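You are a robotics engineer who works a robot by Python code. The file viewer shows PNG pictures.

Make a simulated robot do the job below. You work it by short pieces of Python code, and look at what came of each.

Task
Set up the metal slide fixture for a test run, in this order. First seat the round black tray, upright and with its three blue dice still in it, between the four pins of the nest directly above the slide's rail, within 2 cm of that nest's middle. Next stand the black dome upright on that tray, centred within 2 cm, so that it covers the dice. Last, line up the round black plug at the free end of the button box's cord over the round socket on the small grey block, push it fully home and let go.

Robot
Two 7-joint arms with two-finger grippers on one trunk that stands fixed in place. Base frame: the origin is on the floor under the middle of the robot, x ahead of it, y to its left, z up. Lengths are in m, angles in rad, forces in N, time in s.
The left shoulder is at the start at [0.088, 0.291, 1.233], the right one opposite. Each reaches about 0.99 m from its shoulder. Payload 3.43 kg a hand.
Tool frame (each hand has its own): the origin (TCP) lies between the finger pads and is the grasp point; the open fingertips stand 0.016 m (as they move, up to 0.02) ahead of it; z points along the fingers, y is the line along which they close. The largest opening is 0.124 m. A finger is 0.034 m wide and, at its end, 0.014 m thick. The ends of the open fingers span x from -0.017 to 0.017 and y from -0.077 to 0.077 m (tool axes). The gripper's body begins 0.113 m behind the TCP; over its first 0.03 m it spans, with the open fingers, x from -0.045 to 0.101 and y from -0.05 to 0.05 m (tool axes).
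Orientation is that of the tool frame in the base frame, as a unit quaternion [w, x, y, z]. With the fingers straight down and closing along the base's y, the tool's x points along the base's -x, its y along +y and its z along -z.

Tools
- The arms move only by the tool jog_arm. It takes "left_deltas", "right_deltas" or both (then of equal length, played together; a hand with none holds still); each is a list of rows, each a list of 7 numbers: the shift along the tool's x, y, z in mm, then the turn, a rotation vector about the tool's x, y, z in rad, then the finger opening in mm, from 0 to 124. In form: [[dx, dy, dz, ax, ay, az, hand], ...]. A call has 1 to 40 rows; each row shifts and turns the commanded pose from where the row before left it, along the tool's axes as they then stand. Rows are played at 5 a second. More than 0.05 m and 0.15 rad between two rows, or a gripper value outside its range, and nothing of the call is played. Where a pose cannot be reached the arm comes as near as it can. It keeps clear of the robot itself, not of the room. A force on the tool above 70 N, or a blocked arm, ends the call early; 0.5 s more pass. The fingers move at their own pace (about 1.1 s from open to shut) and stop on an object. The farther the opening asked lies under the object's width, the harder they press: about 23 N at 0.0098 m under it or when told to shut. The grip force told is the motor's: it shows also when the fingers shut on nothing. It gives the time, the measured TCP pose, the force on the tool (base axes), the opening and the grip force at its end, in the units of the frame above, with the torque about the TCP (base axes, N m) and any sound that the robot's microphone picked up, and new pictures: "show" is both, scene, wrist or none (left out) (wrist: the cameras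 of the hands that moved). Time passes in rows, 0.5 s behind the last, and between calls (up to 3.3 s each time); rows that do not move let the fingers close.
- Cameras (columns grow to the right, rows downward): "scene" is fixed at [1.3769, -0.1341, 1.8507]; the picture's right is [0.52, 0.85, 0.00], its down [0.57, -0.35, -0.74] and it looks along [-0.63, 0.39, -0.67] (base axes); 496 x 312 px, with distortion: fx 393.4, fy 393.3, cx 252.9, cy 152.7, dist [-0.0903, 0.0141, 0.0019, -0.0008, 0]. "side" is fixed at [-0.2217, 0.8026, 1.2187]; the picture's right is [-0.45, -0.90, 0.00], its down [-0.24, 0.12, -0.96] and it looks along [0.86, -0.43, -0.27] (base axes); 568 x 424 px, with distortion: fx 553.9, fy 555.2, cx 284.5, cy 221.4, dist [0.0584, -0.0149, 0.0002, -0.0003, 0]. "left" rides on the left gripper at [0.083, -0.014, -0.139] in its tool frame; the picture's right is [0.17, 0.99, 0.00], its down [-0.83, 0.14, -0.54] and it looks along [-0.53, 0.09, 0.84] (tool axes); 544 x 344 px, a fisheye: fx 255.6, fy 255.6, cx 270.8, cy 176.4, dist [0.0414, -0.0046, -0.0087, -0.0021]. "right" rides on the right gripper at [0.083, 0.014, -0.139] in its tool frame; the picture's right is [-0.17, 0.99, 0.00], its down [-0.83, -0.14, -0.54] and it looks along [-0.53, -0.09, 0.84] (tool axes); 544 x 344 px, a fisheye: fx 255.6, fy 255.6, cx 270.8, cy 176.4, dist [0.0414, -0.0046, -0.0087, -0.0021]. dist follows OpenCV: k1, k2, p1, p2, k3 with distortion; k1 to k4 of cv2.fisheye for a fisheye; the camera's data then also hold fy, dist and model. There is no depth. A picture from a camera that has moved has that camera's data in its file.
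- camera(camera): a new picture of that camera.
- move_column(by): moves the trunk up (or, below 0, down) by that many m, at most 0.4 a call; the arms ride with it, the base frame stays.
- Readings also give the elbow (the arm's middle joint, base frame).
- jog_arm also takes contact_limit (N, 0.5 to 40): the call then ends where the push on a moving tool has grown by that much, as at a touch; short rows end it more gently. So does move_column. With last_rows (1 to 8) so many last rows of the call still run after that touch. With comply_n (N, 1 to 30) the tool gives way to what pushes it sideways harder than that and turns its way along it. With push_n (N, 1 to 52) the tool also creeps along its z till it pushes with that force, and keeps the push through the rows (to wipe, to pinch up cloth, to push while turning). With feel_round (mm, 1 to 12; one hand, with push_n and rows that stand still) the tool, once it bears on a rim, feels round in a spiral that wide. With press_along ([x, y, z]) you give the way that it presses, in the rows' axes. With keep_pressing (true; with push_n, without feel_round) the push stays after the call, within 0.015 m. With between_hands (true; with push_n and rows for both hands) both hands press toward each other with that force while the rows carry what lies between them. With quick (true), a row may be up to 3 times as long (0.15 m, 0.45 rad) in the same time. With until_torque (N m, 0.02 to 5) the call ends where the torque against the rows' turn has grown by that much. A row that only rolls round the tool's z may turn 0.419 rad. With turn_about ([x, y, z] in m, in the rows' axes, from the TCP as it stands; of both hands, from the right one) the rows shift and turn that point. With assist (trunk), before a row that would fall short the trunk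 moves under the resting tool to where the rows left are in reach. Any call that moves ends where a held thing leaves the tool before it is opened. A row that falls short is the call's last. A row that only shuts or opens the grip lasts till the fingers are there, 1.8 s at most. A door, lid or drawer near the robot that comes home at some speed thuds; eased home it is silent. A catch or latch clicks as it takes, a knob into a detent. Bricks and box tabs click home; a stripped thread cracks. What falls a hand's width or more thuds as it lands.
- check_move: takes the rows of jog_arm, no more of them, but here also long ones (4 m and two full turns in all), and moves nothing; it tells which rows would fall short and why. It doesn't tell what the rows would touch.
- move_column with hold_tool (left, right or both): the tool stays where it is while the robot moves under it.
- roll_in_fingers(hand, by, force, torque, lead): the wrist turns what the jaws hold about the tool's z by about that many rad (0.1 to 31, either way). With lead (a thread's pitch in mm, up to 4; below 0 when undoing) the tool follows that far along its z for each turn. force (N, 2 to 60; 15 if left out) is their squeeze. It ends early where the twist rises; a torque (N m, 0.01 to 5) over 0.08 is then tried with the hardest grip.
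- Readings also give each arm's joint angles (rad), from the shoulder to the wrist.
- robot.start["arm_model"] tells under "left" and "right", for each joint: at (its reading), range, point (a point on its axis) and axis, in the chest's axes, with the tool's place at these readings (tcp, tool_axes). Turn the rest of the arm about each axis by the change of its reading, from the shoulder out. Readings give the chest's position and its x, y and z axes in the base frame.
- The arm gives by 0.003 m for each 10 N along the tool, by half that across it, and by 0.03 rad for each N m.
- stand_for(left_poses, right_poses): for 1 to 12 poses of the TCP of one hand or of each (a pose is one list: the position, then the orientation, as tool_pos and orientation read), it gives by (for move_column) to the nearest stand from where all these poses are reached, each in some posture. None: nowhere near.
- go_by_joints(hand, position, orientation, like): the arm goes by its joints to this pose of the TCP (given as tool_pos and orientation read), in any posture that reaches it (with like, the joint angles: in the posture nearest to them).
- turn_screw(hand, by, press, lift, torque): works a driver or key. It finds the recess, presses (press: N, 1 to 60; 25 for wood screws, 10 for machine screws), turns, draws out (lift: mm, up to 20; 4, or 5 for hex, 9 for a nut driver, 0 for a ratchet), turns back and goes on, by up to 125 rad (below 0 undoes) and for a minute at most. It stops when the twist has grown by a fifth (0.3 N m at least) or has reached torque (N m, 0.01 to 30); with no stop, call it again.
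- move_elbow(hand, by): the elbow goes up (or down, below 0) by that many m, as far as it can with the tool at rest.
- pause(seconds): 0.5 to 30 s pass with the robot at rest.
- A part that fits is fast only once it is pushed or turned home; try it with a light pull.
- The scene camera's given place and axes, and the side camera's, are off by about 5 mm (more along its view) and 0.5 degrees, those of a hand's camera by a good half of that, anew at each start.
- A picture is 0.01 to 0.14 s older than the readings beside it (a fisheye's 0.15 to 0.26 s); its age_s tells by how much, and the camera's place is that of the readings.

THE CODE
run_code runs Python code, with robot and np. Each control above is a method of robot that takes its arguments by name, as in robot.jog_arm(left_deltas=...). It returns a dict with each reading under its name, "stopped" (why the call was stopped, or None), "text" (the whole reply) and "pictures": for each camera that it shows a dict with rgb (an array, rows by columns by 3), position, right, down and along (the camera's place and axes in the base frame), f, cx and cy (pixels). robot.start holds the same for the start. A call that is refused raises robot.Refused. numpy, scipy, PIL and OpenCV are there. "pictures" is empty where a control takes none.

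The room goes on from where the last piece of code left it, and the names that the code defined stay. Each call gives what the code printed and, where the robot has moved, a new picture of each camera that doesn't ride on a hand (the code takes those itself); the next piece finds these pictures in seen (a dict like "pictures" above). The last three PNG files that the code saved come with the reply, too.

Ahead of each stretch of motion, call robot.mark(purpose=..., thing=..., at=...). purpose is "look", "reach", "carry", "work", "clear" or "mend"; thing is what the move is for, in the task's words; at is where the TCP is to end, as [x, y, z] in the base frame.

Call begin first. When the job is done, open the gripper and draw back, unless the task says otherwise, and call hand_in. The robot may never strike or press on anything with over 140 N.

Request:
begin()

```text
The code runs in /workdir/runs/start0.
time_s: 0.0
left_tool_pos: [0.4092, 0.5119, 1.1326]
left_orientation: [0.0, 0.001, 1.0, 0.0]
left_force: [-0.5, 0.0, -0.7]
left_wrist_torque: [0.02, -0.03, -0.01]
left_gripper_width: 0.1238
left_grip_force: 0.0
left_joint angles: [0.487, 2.19, 0.274, 2.07, -1.401, 0.625, 2.231]
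left_elbow: [0.1335, 0.5992, 1.4601]
right_tool_pos: [0.4277, 0.0678, 1.1655]
right_orientation: [0.001, 0.0, 1.0, 0.001]
right_force: [-0.5, 0.0, -0.7]
right_wrist_torque: [0.02, -0.02, 0.0]
right_gripper_width: 0.124
right_grip_force: 0.0
right_joint angles: [2.815, -0.11, -1.576, 1.588, -1.459, 0.688, -2.978]
right_elbow: [0.3794, -0.2163, 1.4753]
trunk travel left (down, up): [-0.388, 0.202]
chest position: [0.0711, 0.0002, 1.2438]
chest axes: [[0.8529, 0.0, -0.5222], [0.0, 1.0, 0.0], [0.5222, 0.0, 0.8529]]
at 0 s; pictures: scene, side
```

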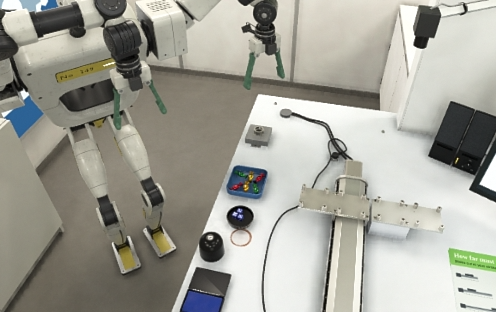

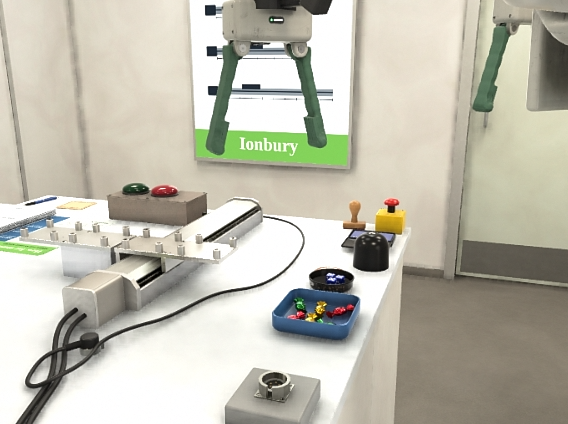

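```python
import cv2, os
from PIL import Image
print(robot.start.keys())
print(robot.start['arm_model'])
P={}
for c in ['scene','side','left','right']:
    r=robot.camera(camera=c)
    p=r['pictures'][c]; P[c]=p
    print(c,{k:v for k,v in p.items() if k!='rgb'})
def save(p,name,s=2,box=None):
    im=p['rgb'] if isinstance(p,dict) else p
    if box is not None: im=im[box[1]:box[3],box[0]:box[2]]
    im=cv2.resize(np.asarray(im).astype(np.uint8),None,fx=s,fy=s,interpolation=cv2.INTER_CUBIC)
    Image.fromarray(im).save(name)
save(P['scene'],'scene.png',3); save(P['left'],'left.png',2.5); save(P['right'],'right.png',2.5)
```

```text
dict_keys(['stopped', 'text', 'time_s', 'left_tool_pos', 'left_orientation', 'left_force', 'left_wrist_torque', 'left_gripper_width', 'left_grip_force', 'left_joint angles', 'left_elbow', 'right_tool_pos', 'right_orientation', 'right_force', 'right_wrist_torque', 'right_gripper_width', 'right_grip_force', 'right_joint angles', 'right_elbow', 'trunk travel left (down, up)', 'chest position', 'chest axes', 'pictures', 'arm_model'])
{'left': {'at': [0.48764, 2.19091, 0.27402, 2.06909, -1.40132, 0.62535, 2.2314], 'range': [[-1.15192, 2.96706], [-0.40143, 2.56563], [-2.56563, 2.56563], [0.03491, 2.51327], [-1.46608, 1.46608], [-2.00713, 2.00713], [-3.00197, 3.00197]], 'point': [[0.02, 0.216, 0.0], [0.02, 0.291, 0.0], [-0.0114, 0.3849, 0.0593], [-0.0608, 0.5991, 0.2183], [0.1593, 0.4747, 0.3311], [0.2179, 0.5118, 0.2907], [0.2466, 0.5119, 0.2438]], 'axis': [[0.0, -1.0, 0.0], [0.8835, 0.0, 0.4685], [0.2722, -0.8138, -0.5134], [0.6061, 0.5594, -0.5654], [-0.118, -0.6397, -0.7595], [-0.6731, 0.6139, -0.4125], [-0.5228, -0.0005, 0.8524]], 'slides': [False, False, False, False, False, False, False], 'tcp': [0.346, 0.512, 0.0819], 'tool_axes': [[-0.8524,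 0.0004, -0.5228], [0.0001, 1.0, 0.0006], [0.5228, 0.0005, -0.8524]]}, 'right': {'at': [2.81504, -0.10996, -1.57656, 1.58808, -1.45997, 0.68696, -2.97683], 'range': [[-1.15192, 2.96706], [-0.40143, 2.56563], [-2.56563, 2.56563], [0.03491, 2.51327], [-1.46608, 1.46608], [-2.00713, 2.00713], [-3.00197, 3.00197]], 'point': [[0.02, -0.2161, 0.0], [0.02, -0.291, 0.0], [0.0568, -0.2783, 0.1087], [0.1418, -0.2168, 0.3589], [0.1423, 0.06, 0.3555], [0.2176, 0.0683, 0.3288], [0.2463, 0.0683, 0.2819]], 'axis': [[0.0, -1.0, 0.0], [0.9471, 0.0, -0.3209], [0.3189, 0.1098, 0.9414], [-0.9473, 0.0058, 0.3203], [0.3184, 0.1269, 0.9394], [-0.1398, 0.9864, -0.0859], [0.523, -0.0001, -0.8523]], 'slides': [False, False, False, False, False, False, False], 'tcp': [0.3457, 0.0683, 0.12], 'tool_axes': [[-0.8523, -0.0001, -0.523], [0.0, 1.0, -0.0001], [0.523, -0.0001, -0.8523]]}}
scene {'position': array([ 1.3769, -0.1341,  1.8507]), 'right': array([0.5206, 0.8538, 0.    ]), 'down': array([ 0.5721, -0.3488, -0.7423]), 'along': array([-0.6338,  0.3864, -0.6701]), 'f': 393.4, 'cx': 252.9, 'cy': 152.7, 'fy': 393.3, 'dist': array([-0.0903,  0.0141,  0.0019, -0.0008,  0.    ]), 'model': 'radial', 'age_s': 0.098}
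side {'position': array([-0.2217,  0.8026,  1.2187]), 'right': array([-0.4459, -0.8951,  0.    ]), 'down': array([-0.2393,  0.1192, -0.9636]), 'along': array([ 0.8625, -0.4296, -0.2674]), 'f': 553.9, 'cx': 284.5, 'cy': 221.4, 'fy': 555.2, 'dist': array([ 0.0584, -0.0149,  0.0002, -0.0003,  0.    ]), 'model': 'radial', 'age_s': 0.054}
left {'position': array([0.3258, 0.4981, 1.2721]), 'right': array([-0.1656,  0.9861,  0.001 ]), 'down': array([0.8301, 0.1389, 0.54  ]), 'along': array([ 0.5323,  0.0903, -0.8417]), 'f': 255.6, 'cx': 270.8, 'cy': 176.4, 'fy': 255.6, 'dist': array([ 0.0414, -0.0046, -0.0087, -0.0021]), 'model': 'fisheye', 'age_s': 0.243}
right {'position': array([0.3447, 0.0826, 1.3056]), 'right': array([ 0.1642,  0.9864, -0.0012]), 'down': array([ 0.8297, -0.1374,  0.541 ]), 'along': array([ 0.5335, -0.0899, -0.841 ]), 'f': 255.6, 'cx': 270.8, 'cy': 176.4, 'fy': 255.6, 'dist': array([ 0.0414, -0.0046, -0.0087, -0.0021]), 'model': 'fisheye', 'age_s': 0.222}
at 0 s; pictures: scene.png, left.png, right.png
```

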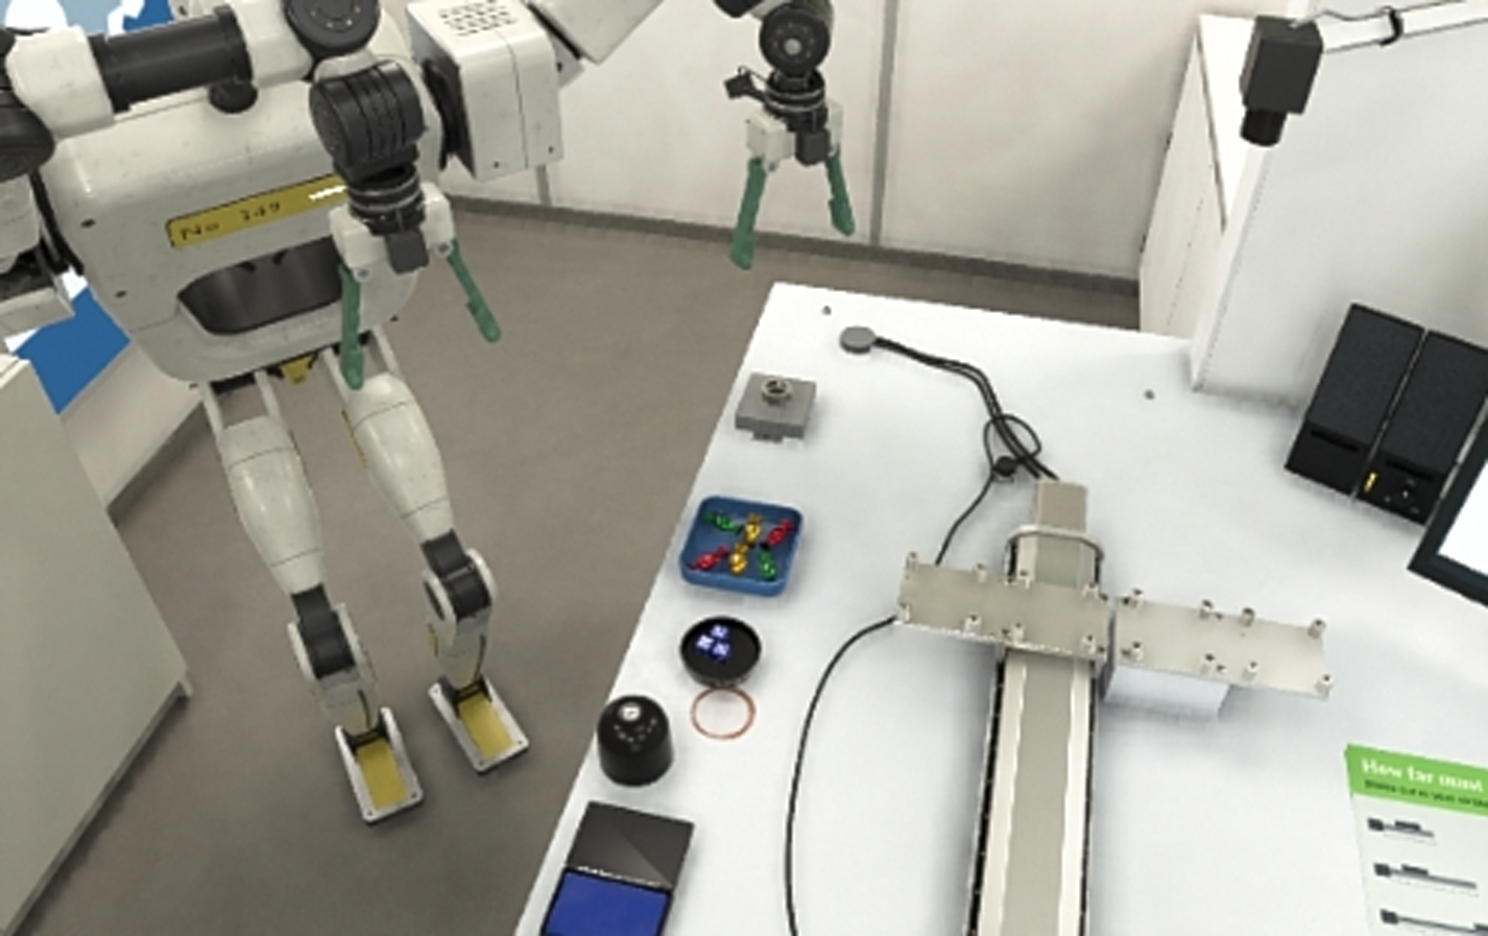

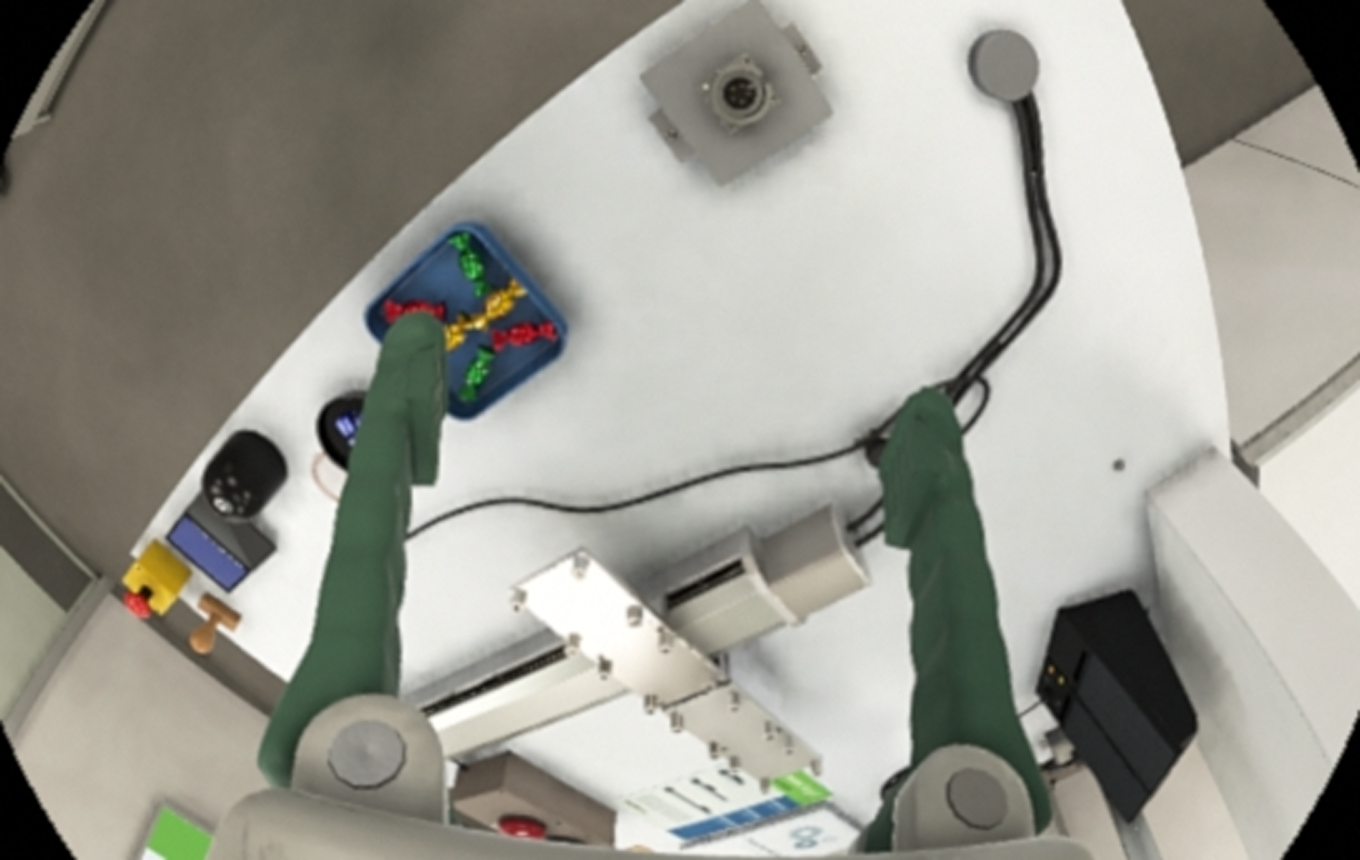

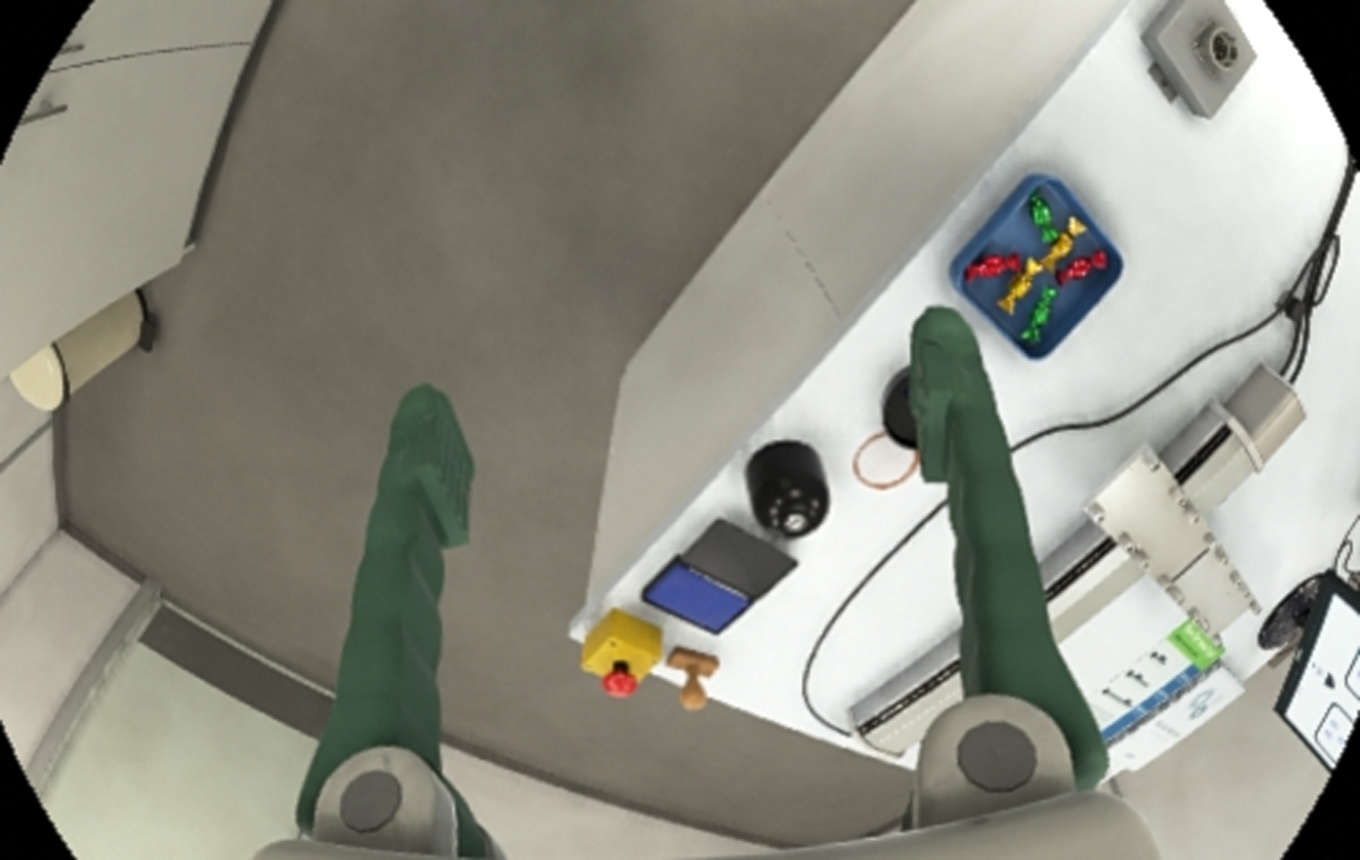

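```python
def avg(c,n=6):
    L=[]
    for i in range(n):
        p=robot.camera(camera=c)['pictures'][c]; L.append(np.asarray(p['rgb']).astype(float))
    p=dict(p); p['rgb']=np.mean(L,0); 
    return p
for c in P: P[c]=avg(c)
def crop(p,name,box,s=8,gamma=1.0,step=10):
    im=np.asarray(p['rgb']).astype(np.float32)[box[1]:box[3],box[0]:box[2]]
    im=255*(np.clip(im,0,255)/255)**gamma
    im=cv2.resize(im,None,fx=s,fy=s,interpolation=cv2.INTER_CUBIC).clip(0,255).astype(np.uint8).copy()
    for x in range((box[0]+step-1)//step*step,box[2],step):
        X=int((x-box[0]+.5)*s); cv2.line(im,(X,0),(X,8),(255,0,0),1); cv2.putText(im,str(x),(X-10,20),0,0.35,(255,0,0),1)
    for y in range((box[1]+step-1)//step*step,box[3],step):
        Y=int((y-box[1]+.5)*s); cv2.line(im,(0,Y),(8,Y),(255,0,0),1); cv2.putText(im,str(y),(10,Y+4),0,0.35,(255,0,0),1)
    Image.fromarray(im).save(name)
crop(P['side'],'a.png',(0,180,284,424),5,0.8)
crop(P['side'],'b.png',(210,180,440,424),5,0.7)
crop(P['scene'],'c.png',(290,110,400,240),9,0.8)
```

```text
at 0 s; pictures: a.png, b.png, c.png
```

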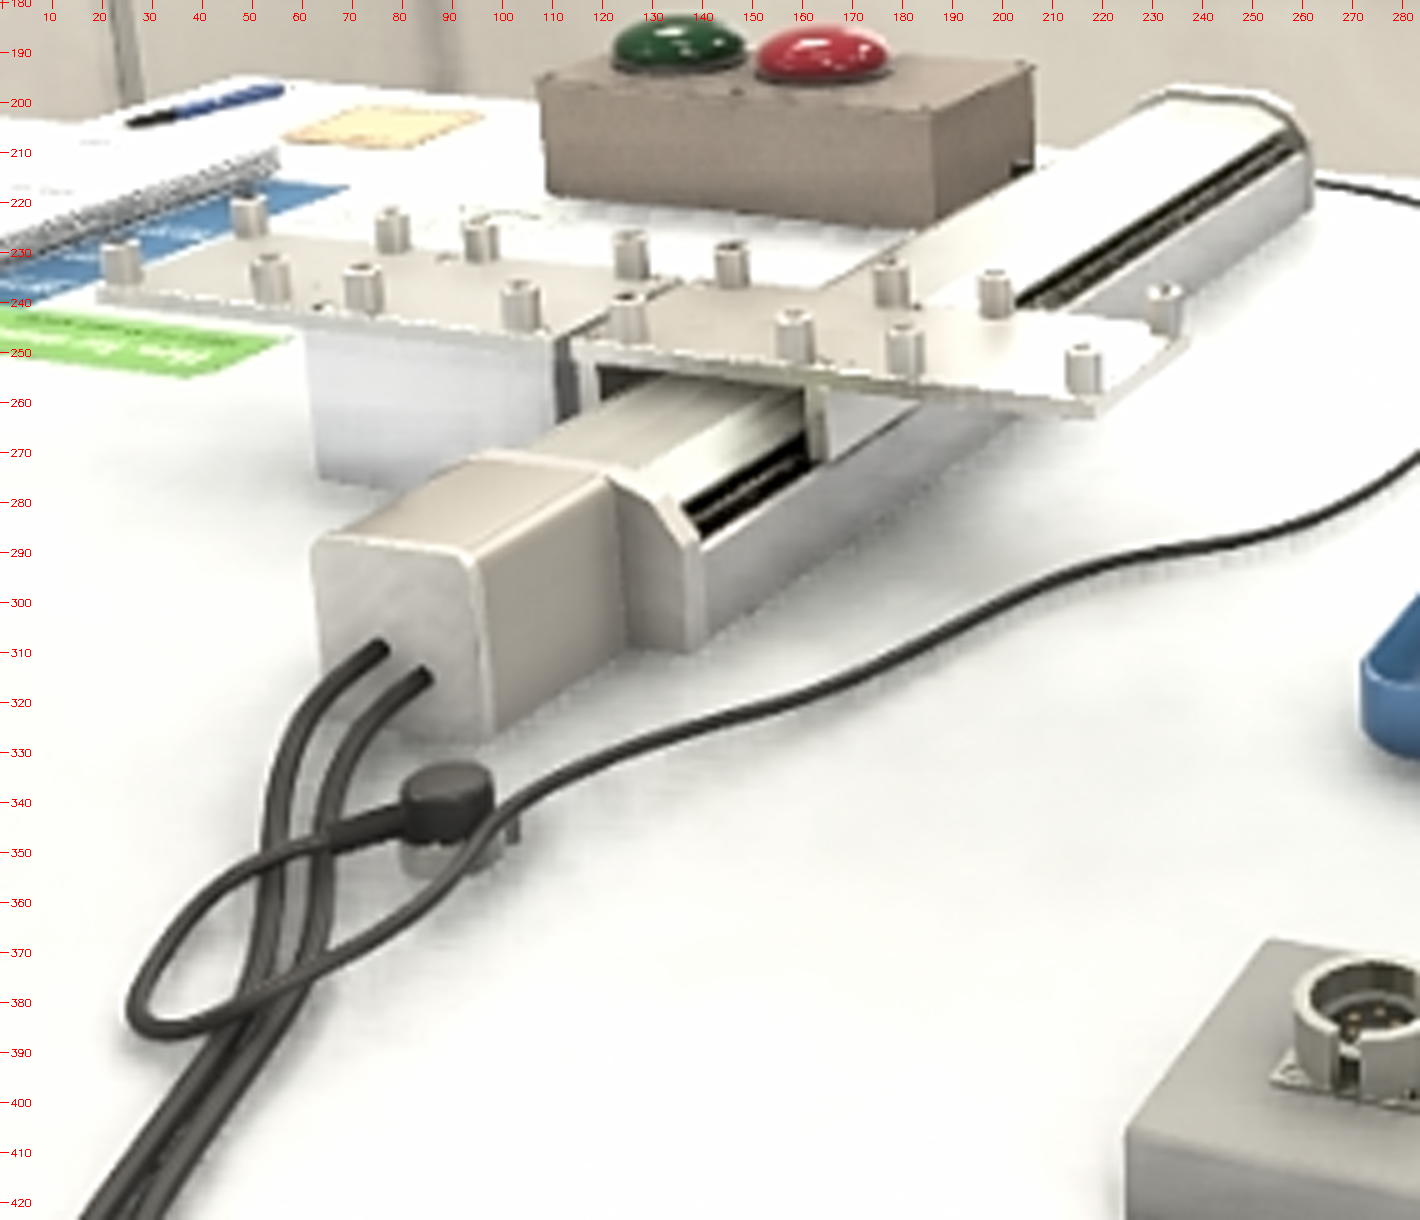

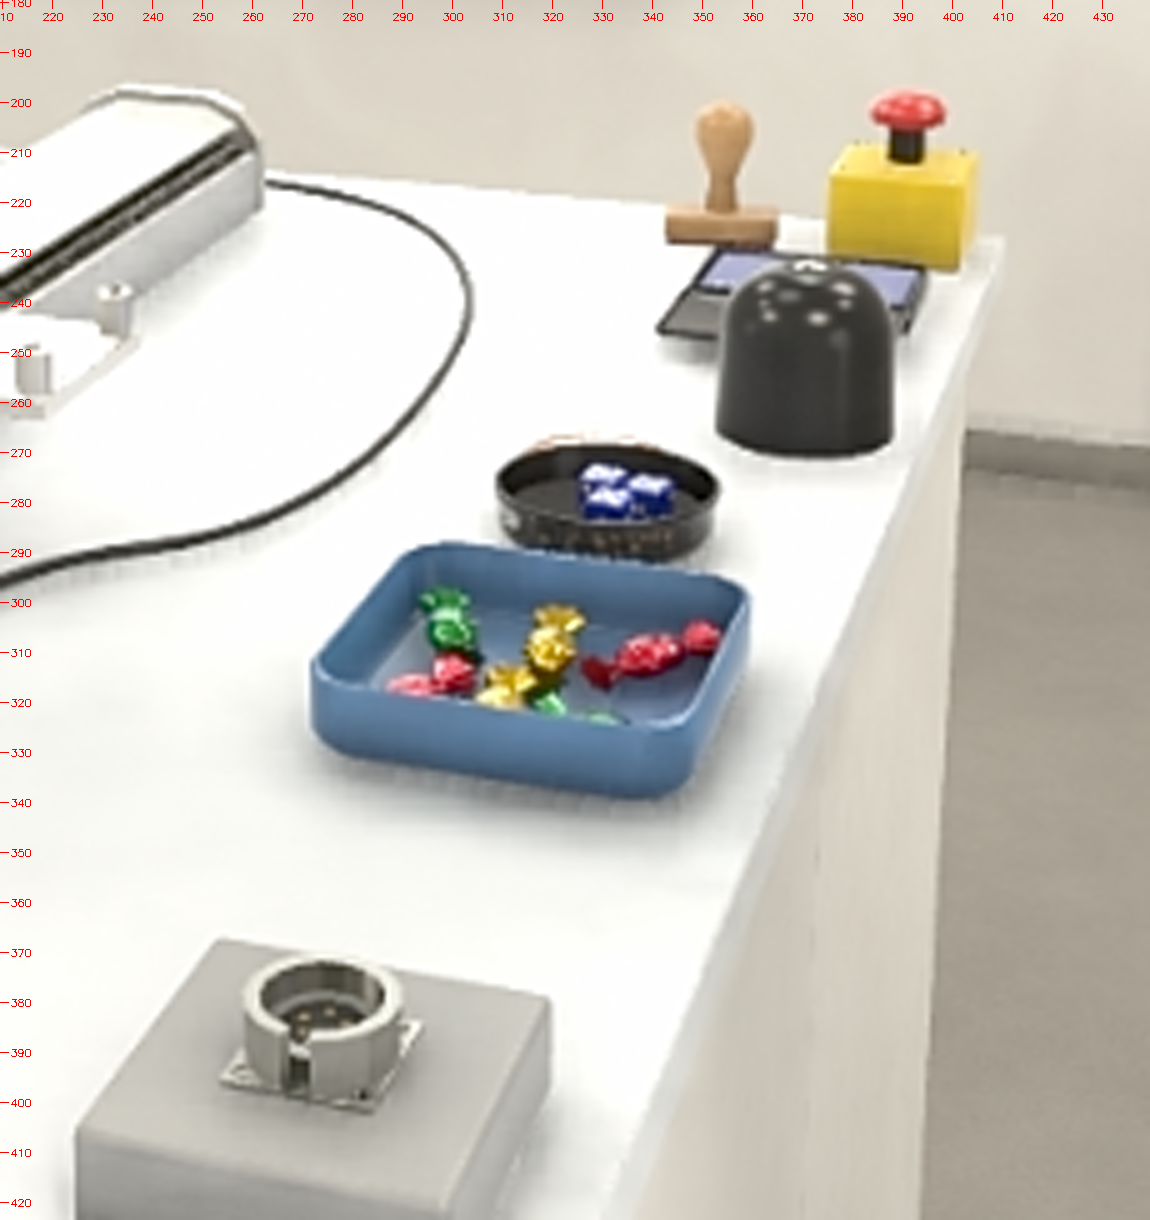

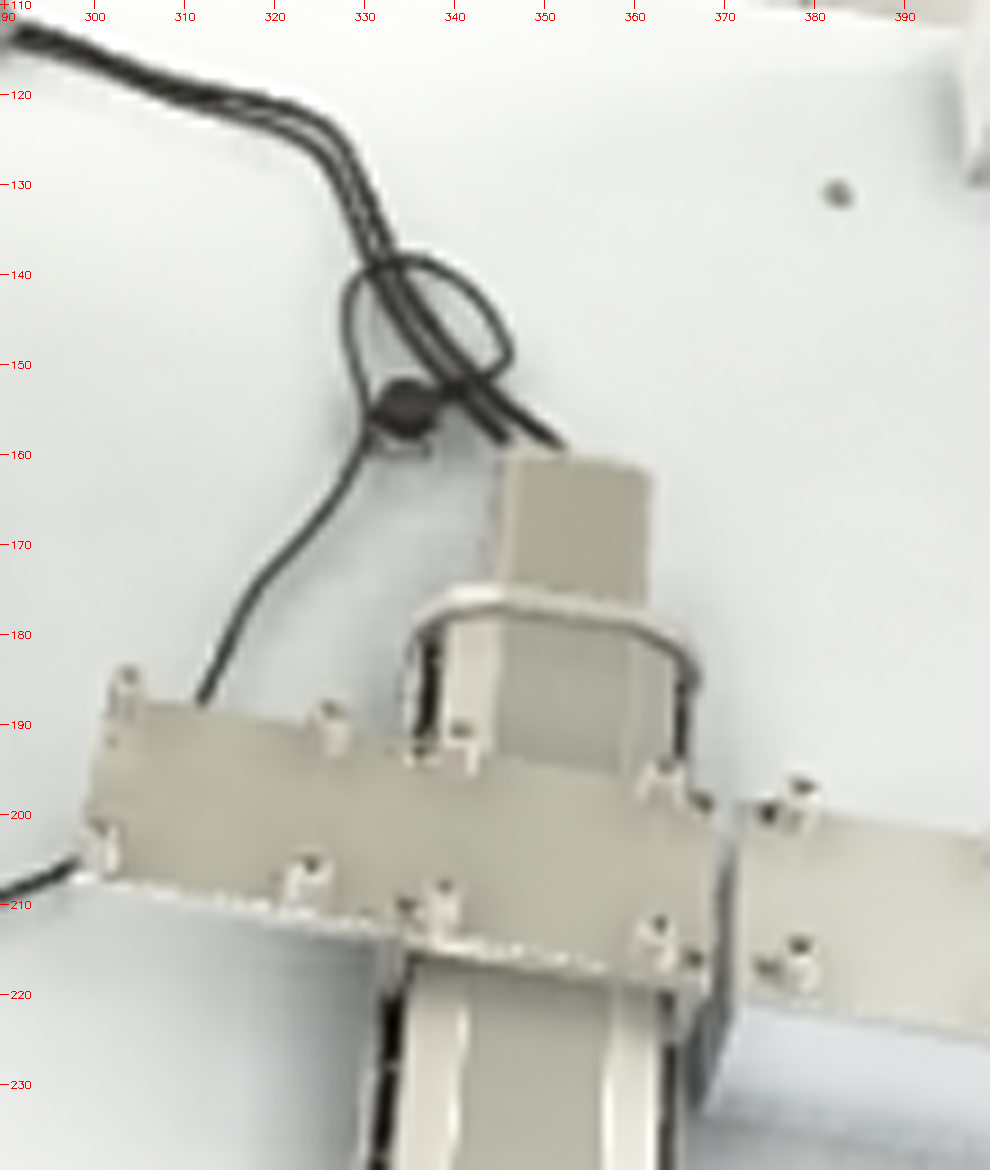

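```python
from scipy.spatial.transform import Rotation as Rot
from scipy.optimize import least_squares
def Kof(p): return np.array([[p['f'],0,p['cx']],[0,p['fy'],p['cy']],[0,0,1.]])
def Rof(p):
    M=np.array([p['right'],p['down'],p['along']],float); U,S,V=np.linalg.svd(M); return U@V
def ray(p,u,v):
    pt=np.array([[[u,v]]],float)
    if p['model']=='fisheye': n=cv2.fisheye.undistortPoints(pt,Kof(p),np.array(p['dist'],float))[0,0]
    else: n=cv2.undistortPoints(pt,Kof(p),np.array(p['dist'],float))[0,0]
    d=Rof(p).T@np.array([n[0],n[1],1.]); return np.array(p['position'],float),d/np.linalg.norm(d)
def proj(p,X):
    X=np.atleast_2d(np.array(X,float)); c=(X-p['position'])@Rof(p).T
    if p['model']=='fisheye':
        r=np.hypot(c[:,0],c[:,1]); th=np.arctan2(r,c[:,2]); k=p['dist']
        td=th*(1+k[0]*th**2+k[1]*th**4+k[2]*th**6+k[3]*th**8); s=td/np.maximum(r,1e-12)
        return np.c_[p['f']*c[:,0]*s+p['cx'],p['fy']*c[:,1]*s+p['cy']]
    return cv2.projectPoints(c,np.zeros(3),np.zeros(3),Kof(p),np.array(p['dist'],float))[0][:,0]
def tri(obs):
    A=np.zeros((3,3));b=np.zeros(3);R=[]
    for p,u,v in obs:
        o,d=ray(p,u,v);M=np.eye(3)-np.outer(d,d);A+=M;b+=M@o;R.append((o,M))
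    X=np.linalg.solve(A,b); return X,[round(float(np.linalg.norm(M@(X-o))*1000),1) for o,M in R]
def atz(p,u,v,z):
    o,d=ray(p,u,v); return o+d*(z-o[2])/d[2]
np.set_printoptions(precision=4,suppress=True)
crop(P['scene'],'a.png',(185,110,290,270),8,0.7)
crop(P['left'],'b.png',(245,0,345,85),12,0.9)
crop(P['left'],'c.png',(190,150,410,330),6,1.3)
```

```text
at 0 s; pictures: a.png, b.png, c.png
```

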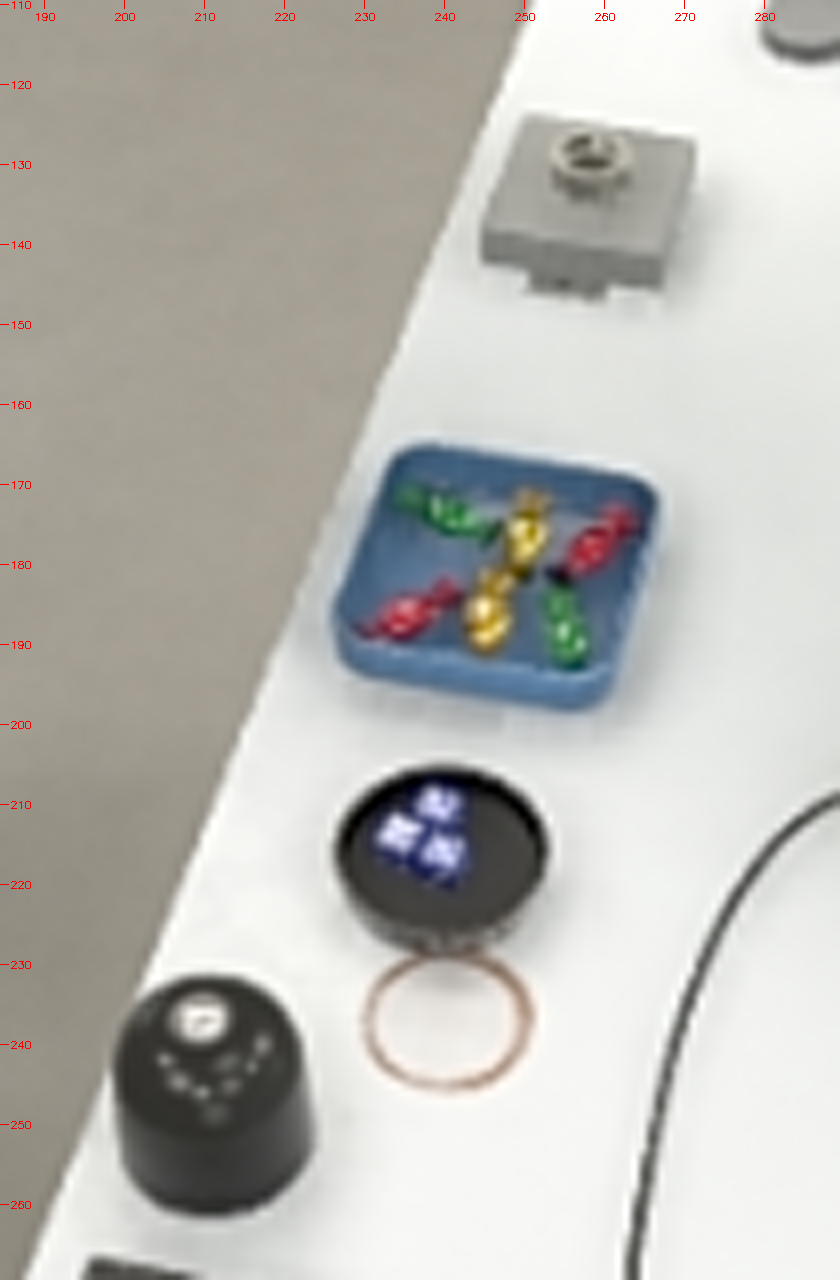

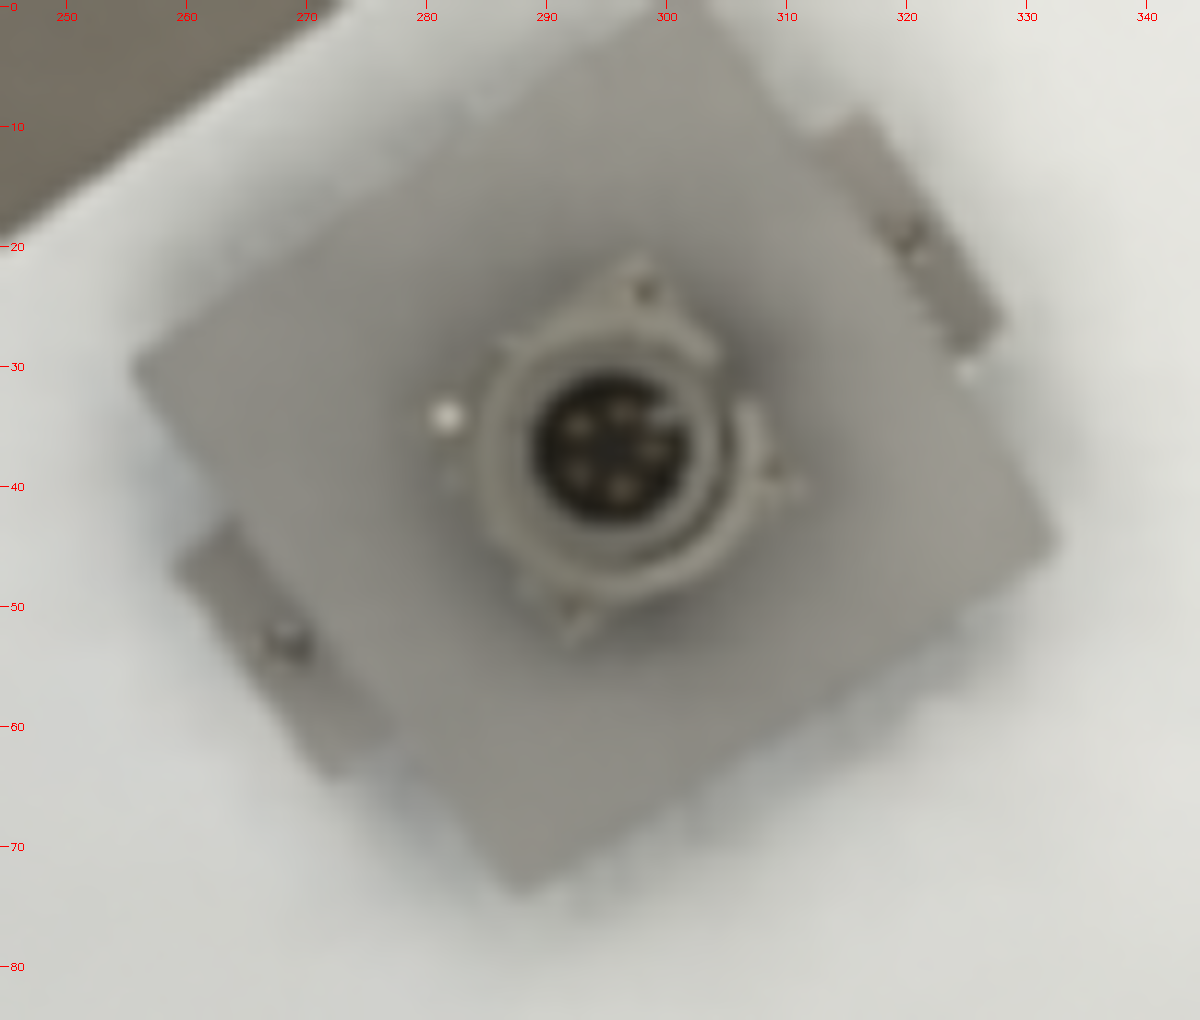

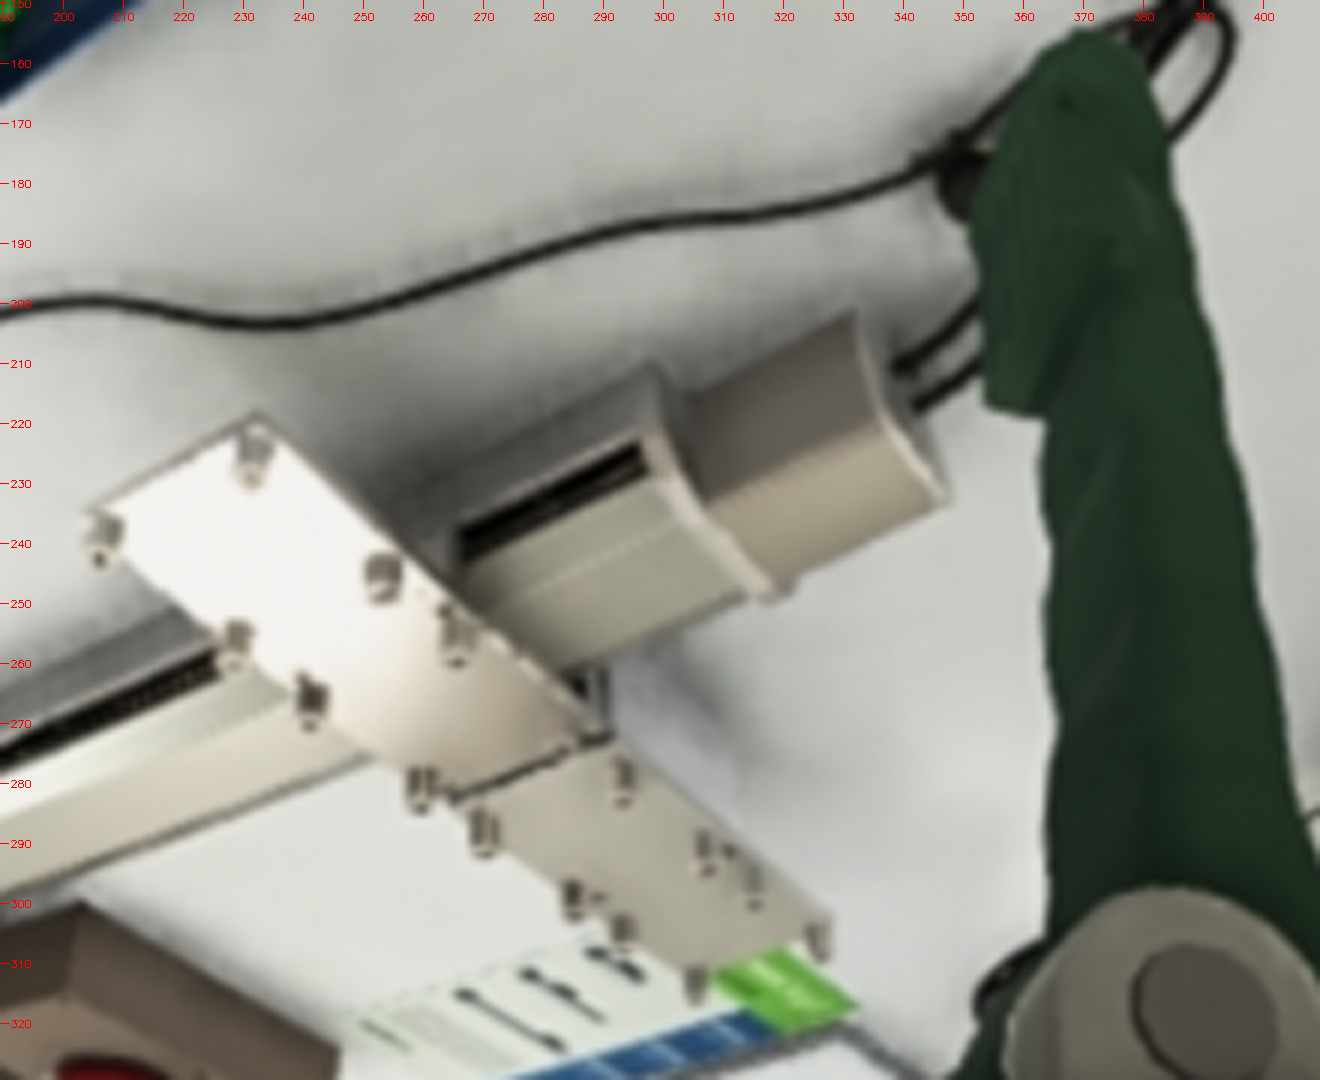

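```python
crop(P['right'],'a.png',(220,130,390,300),7,0.7)
crop(P['right'],'b.png',(410,0,544,270),5,1.2)
crop(P['left'],'c.png',(40,130,180,270),8,0.7)
```

```text
at 0 s; pictures: a.png, b.png, c.png
```

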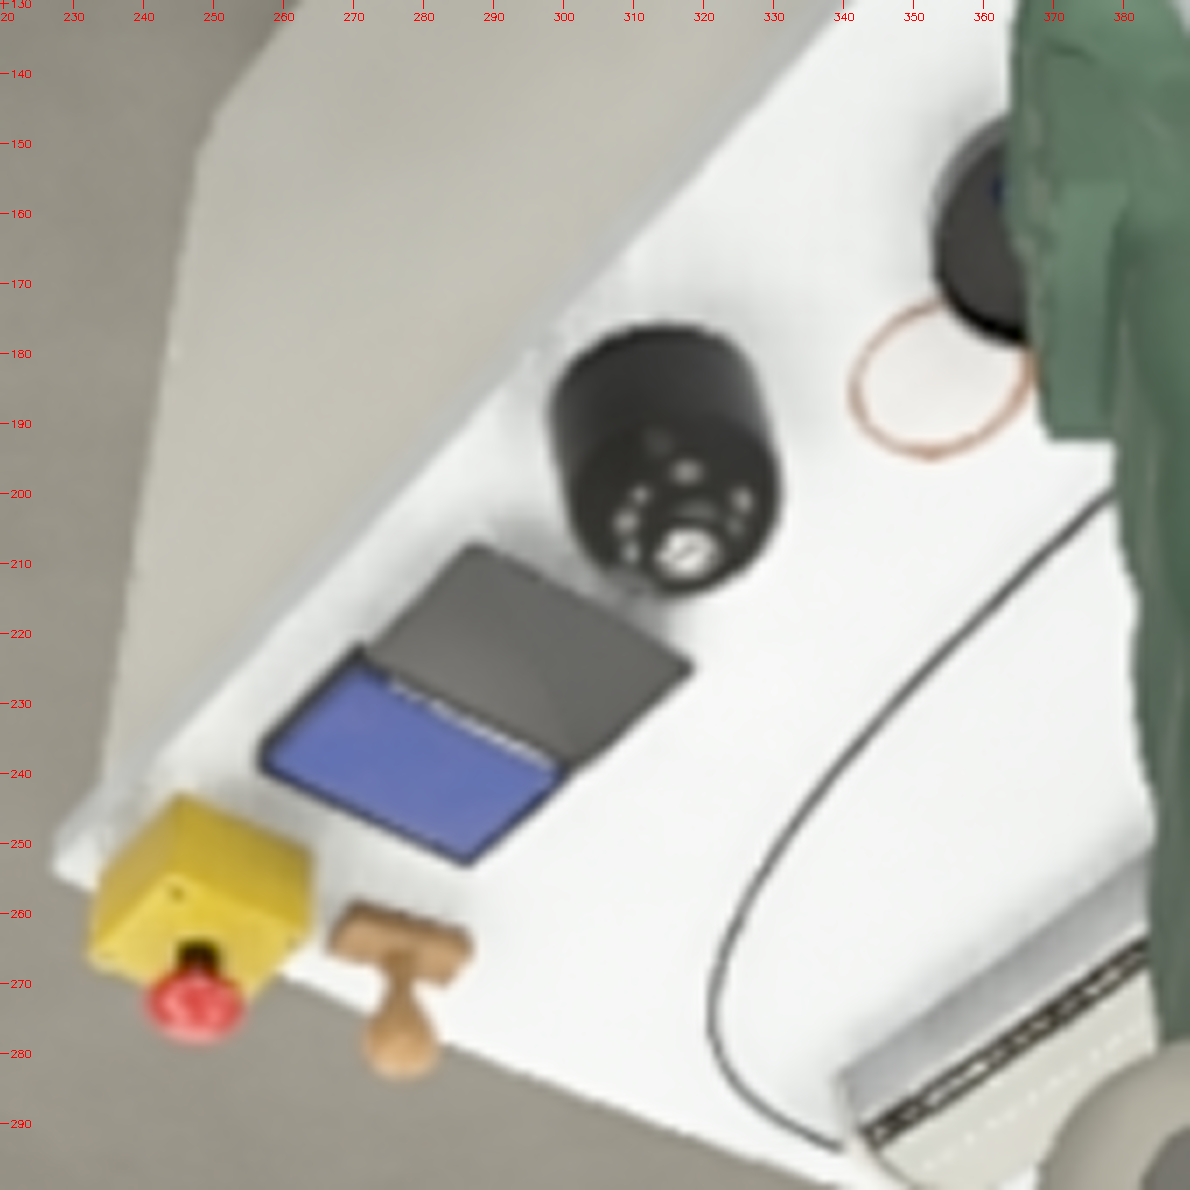

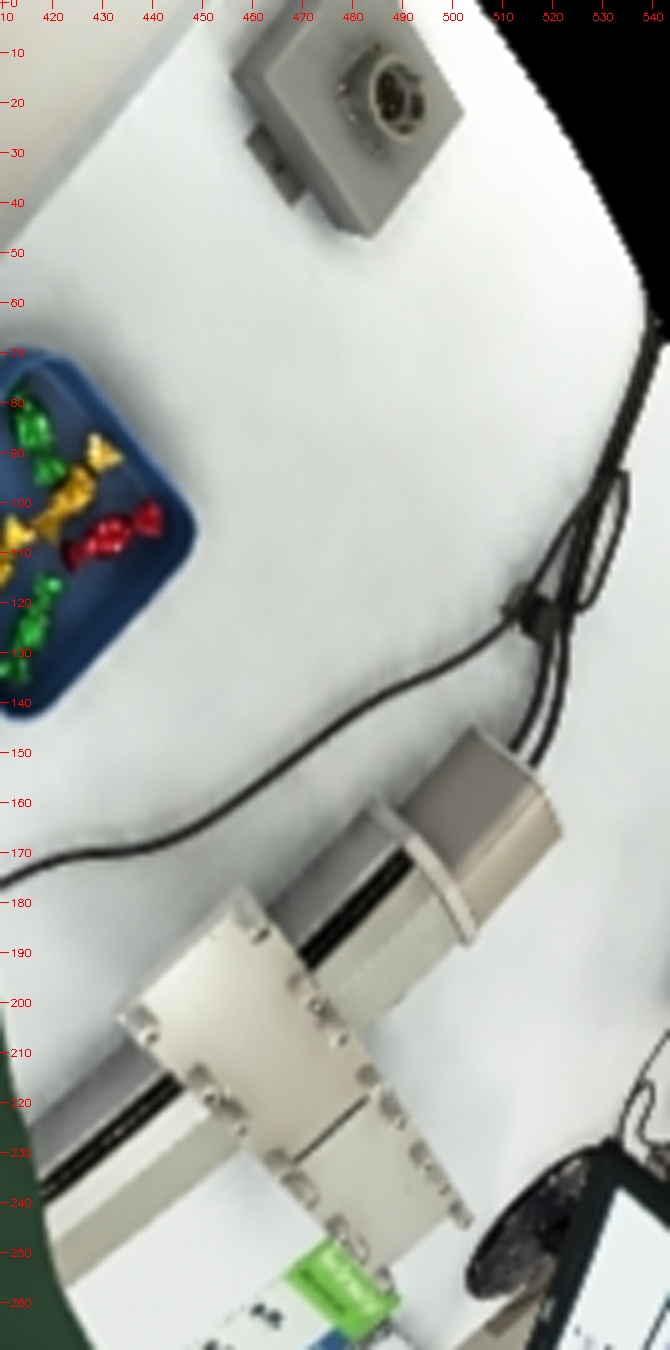

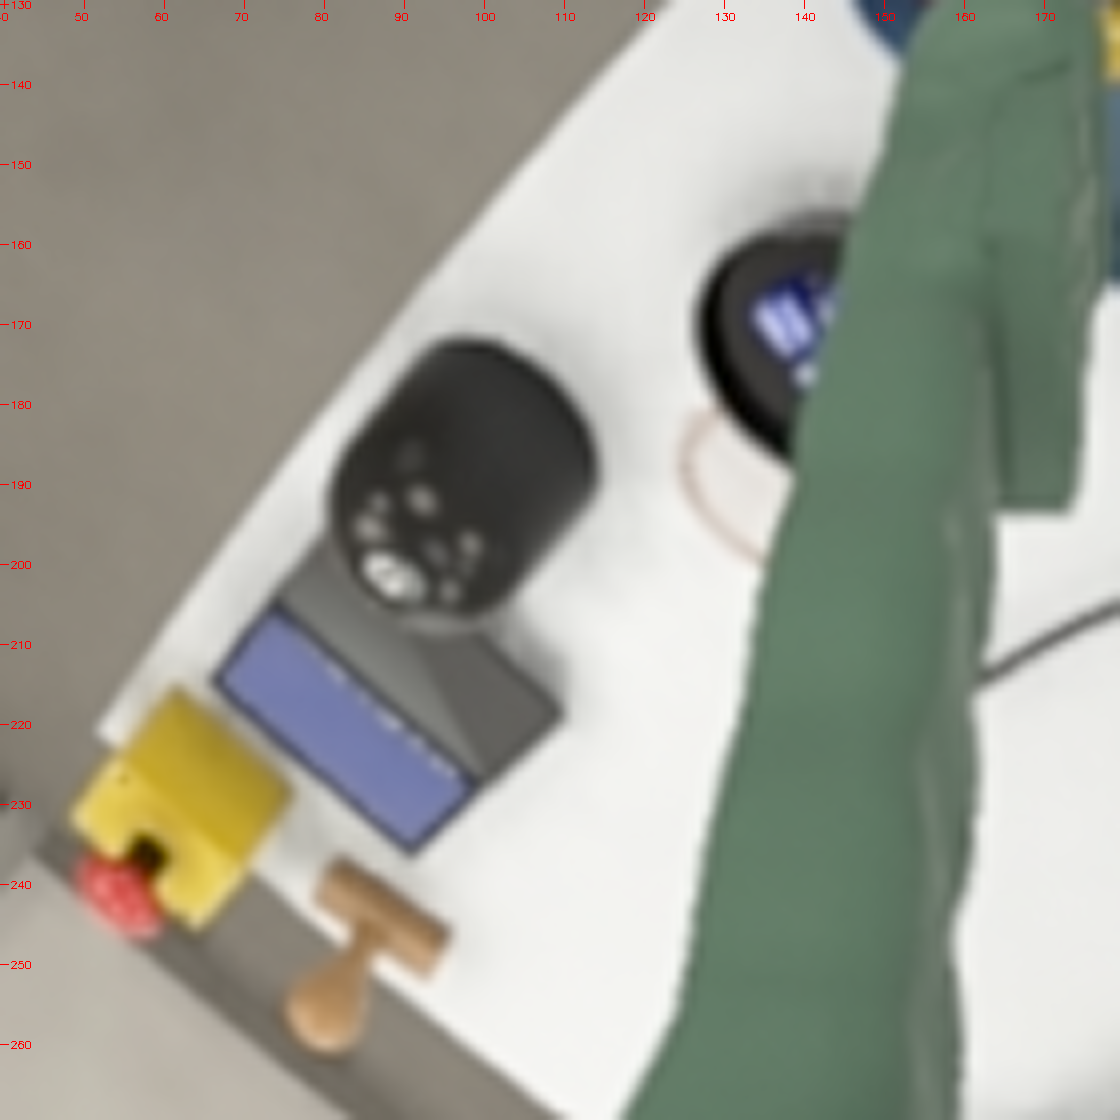

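```python
OBS={
'dome':dict(scene=(209.4,236.9),side=(371.5,232.7),left=(88.5,201.6),right=(317.5,208.2)),
'sock':dict(scene=(258.3,128.6),side=(273.9,378.7),left=(296.3,37.2),right=(489.1,19.1)),
'A':dict(scene=(244.4,137.8),side=(319.8,379.2),left=(255.3,30.2),right=(462.5,14.5)),
'B':dict(scene=(267.3,141.2),side=(253.2,367.3),left=(287.8,74.3),right=(483.3,46.6)),
'C':dict(scene=(271.4,127),side=(224.8,405.5),left=(333,44.8),right=(502.3,22)),
'P1':dict(scene=(303.7,184.7),side=(216.1,248.9),left=(231.3,229.2),right=(461.5,185.9)),
'P2':dict(scene=(326.3,188.6),side=(180.3,245.1),left=(253.2,248.5)),
'P3':dict(scene=(340.8,190.7),side=(158.3,242.3),left=(265.7,259.0)),
'P4':dict(scene=(363.6,194.5),side=(124.9,238.9)),
'P5':dict(scene=(378.7,196.9),side=(103.5,236.5),left=(293.2,282.3)),
'Q1':dict(scene=(300.6,201.5),side=(232.3,237.5),left=(206,242.5),right=(439.9,206.7)),
'Q2':dict(scene=(324.1,205.6),side=(198.5,234.3),left=(228.2,260.3)),
'Q3':dict(scene=(338.9,207.9),side=(177.5,232.1),left=(241,269.8)),
'Q4':dict(scene=(362.7,212.1),side=(145.7,228.7),left=(259.5,283.7)),
'Q5':dict(scene=(378.4,214.6),side=(125.5,226.5),left=(270.3,291.2)),
'ink':dict(scene=(230.5,273.5),side=(340.7,246),left=(110,218.8),right=(318.5,224.8)),
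'stamp':dict(side=(354.3,205.5),left=(80,256),right=(276.7,278.8)),
'plug':dict(scene=(335,154.5),side=(89,335.5),right=(517.5,123.5)),
'ring':dict(scene=(240.5,237),right=(353.8,183.3)),
}
for k,o in OBS.items(): print(k,*tri([(P[c],*uv) for c,uv in o.items()]))
def adj(p,x):
    q=dict(p); R=Rof(p); 
    q['position']=np.array(p['position'])+R.T@x[:3]
    R2=Rot.from_rotvec(x[3:6]).as_matrix()@R
    q['right'],q['down'],q['along']=R2; return q
cams=['scene','side','left','right']
def BA(OBS,PP,camof):
    names=list(OBS)
    x0=np.r_[np.zeros(24),np.concatenate([tri([(PP[c],*uv) for c,uv in OBS[k].items()])[0] for k in names])]
    def f(x):
        Q={c:adj(PP[c],x[6*cams.index(camof(c)):][:6]) for c in PP}; r=[]
        for i,k in enumerate(names):
            for c,uv in OBS[k].items(): r+=list((proj(Q[c],x[24+3*i:27+3*i])[0]-uv)/0.5)
        for i,c in enumerate(cams):
            s=1 if i<2 else 0.55
            r+=list(x[6*i:6*i+3]/(np.array([.003,.003,.005])*s))+list(x[6*i+3:6*i+6]/(0.005*s))
        return np.array(r)
    s=least_squares(f,x0,loss='soft_l1',x_scale=0.003)
    return {c:s.x[6*i:6*i+6] for i,c in enumerate(cams)},{k:s.x[24+3*i:27+3*i] for i,k in enumerate(names)},s
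CAL,X,s=BA(OBS,P,lambda c:c)
print(s.cost,np.abs(s.fun).max());
for c in CAL: print(c,CAL[c])
for k in X: print(k,X[k])
Q={c:adj(P[c],CAL[c]) for c in cams}
```

```text
dome [0.7145 0.1249 0.8775] [6.5, 2.5, 4.2, 0.6]
sock [0.3278 0.5387 0.8518] [7.8, 4.9, 4.1, 2.1]
A [0.3278 0.4734 0.8332] [7.4, 4.8, 4.3, 0.4]
B [0.3926 0.539  0.833 ] [6.0, 4.4, 4.0, 2.1]
C [0.3274 0.6032 0.8341] [7.4, 5.0, 4.0, 1.8]
P1 [0.702  0.4791 0.8976] [3.8, 3.7, 0.9, 2.2]
P2 [0.753  0.5324 0.8975] [2.2, 3.0, 1.4]
P3 [0.7854 0.5657 0.898 ] [1.2, 2.8, 1.9]
P4 [0.8367 0.6193 0.8976] [1.1, 1.1]
P5 [0.8717 0.6516 0.8977] [1.2, 2.7, 3.4]
Q1 [0.7547 0.427  0.8976] [3.3, 3.5, 0.5, 1.1]
Q2 [0.8062 0.48   0.8973] [2.1, 2.7, 1.3]
Q3 [0.8381 0.5134 0.8974] [1.6, 3.0, 1.7]
Q4 [0.8905 0.5655 0.8974] [1.1, 2.6, 1.6]
Q5 [0.9239 0.5997 0.8974] [0.4, 2.5, 2.4]
ink [0.8223 0.1318 0.8184] [4.3, 3.9, 1.6, 2.5]
stamp [ 0.9828 -0.0063  0.8629] [0.7, 1.4, 0.9]
plug [0.5883 0.7215 0.8292] [3.0, 4.3, 4.0]
ring [0.7135 0.2247 0.807 ] [0.9, 0.9]
10.409394390088071 1.5437527750193814
scene [ 0.0009  0.0016  0.0041  0.0032 -0.0044 -0.0038]
side [ 0.0001  0.0003 -0.0003 -0.0008 -0.0014  0.0052]
left [ 0.0005 -0.0003 -0.0042  0.0007 -0.      0.0005]
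right [-0.0004  0.0007  0.001   0.0005 -0.0008 -0.0014]
dome [0.7171 0.124  0.8774]
sock [0.3298 0.5402 0.8482]
A [0.3297 0.4743 0.8302]
B [0.3952 0.54   0.8296]
C [0.3294 0.6051 0.8304]
P1 [0.7069 0.4793 0.8951]
P2 [0.7595 0.5319 0.8946]
P3 [0.792  0.5653 0.8951]
P4 [0.8444 0.6175 0.8947]
P5 [0.8786 0.6517 0.8946]
Q1 [0.7595 0.4267 0.8957]
Q2 [0.8128 0.4789 0.8948]
Q3 [0.8448 0.5126 0.8949]
Q4 [0.8973 0.565  0.8949]
Q5 [0.9308 0.5993 0.8949]
ink [0.8253 0.1306 0.8179]
stamp [ 0.9806 -0.0066  0.8658]
plug [0.5943 0.7226 0.8264]
ring [0.7186 0.2268 0.8026]
at 0 s; pictures: none, as the robot has not moved
```

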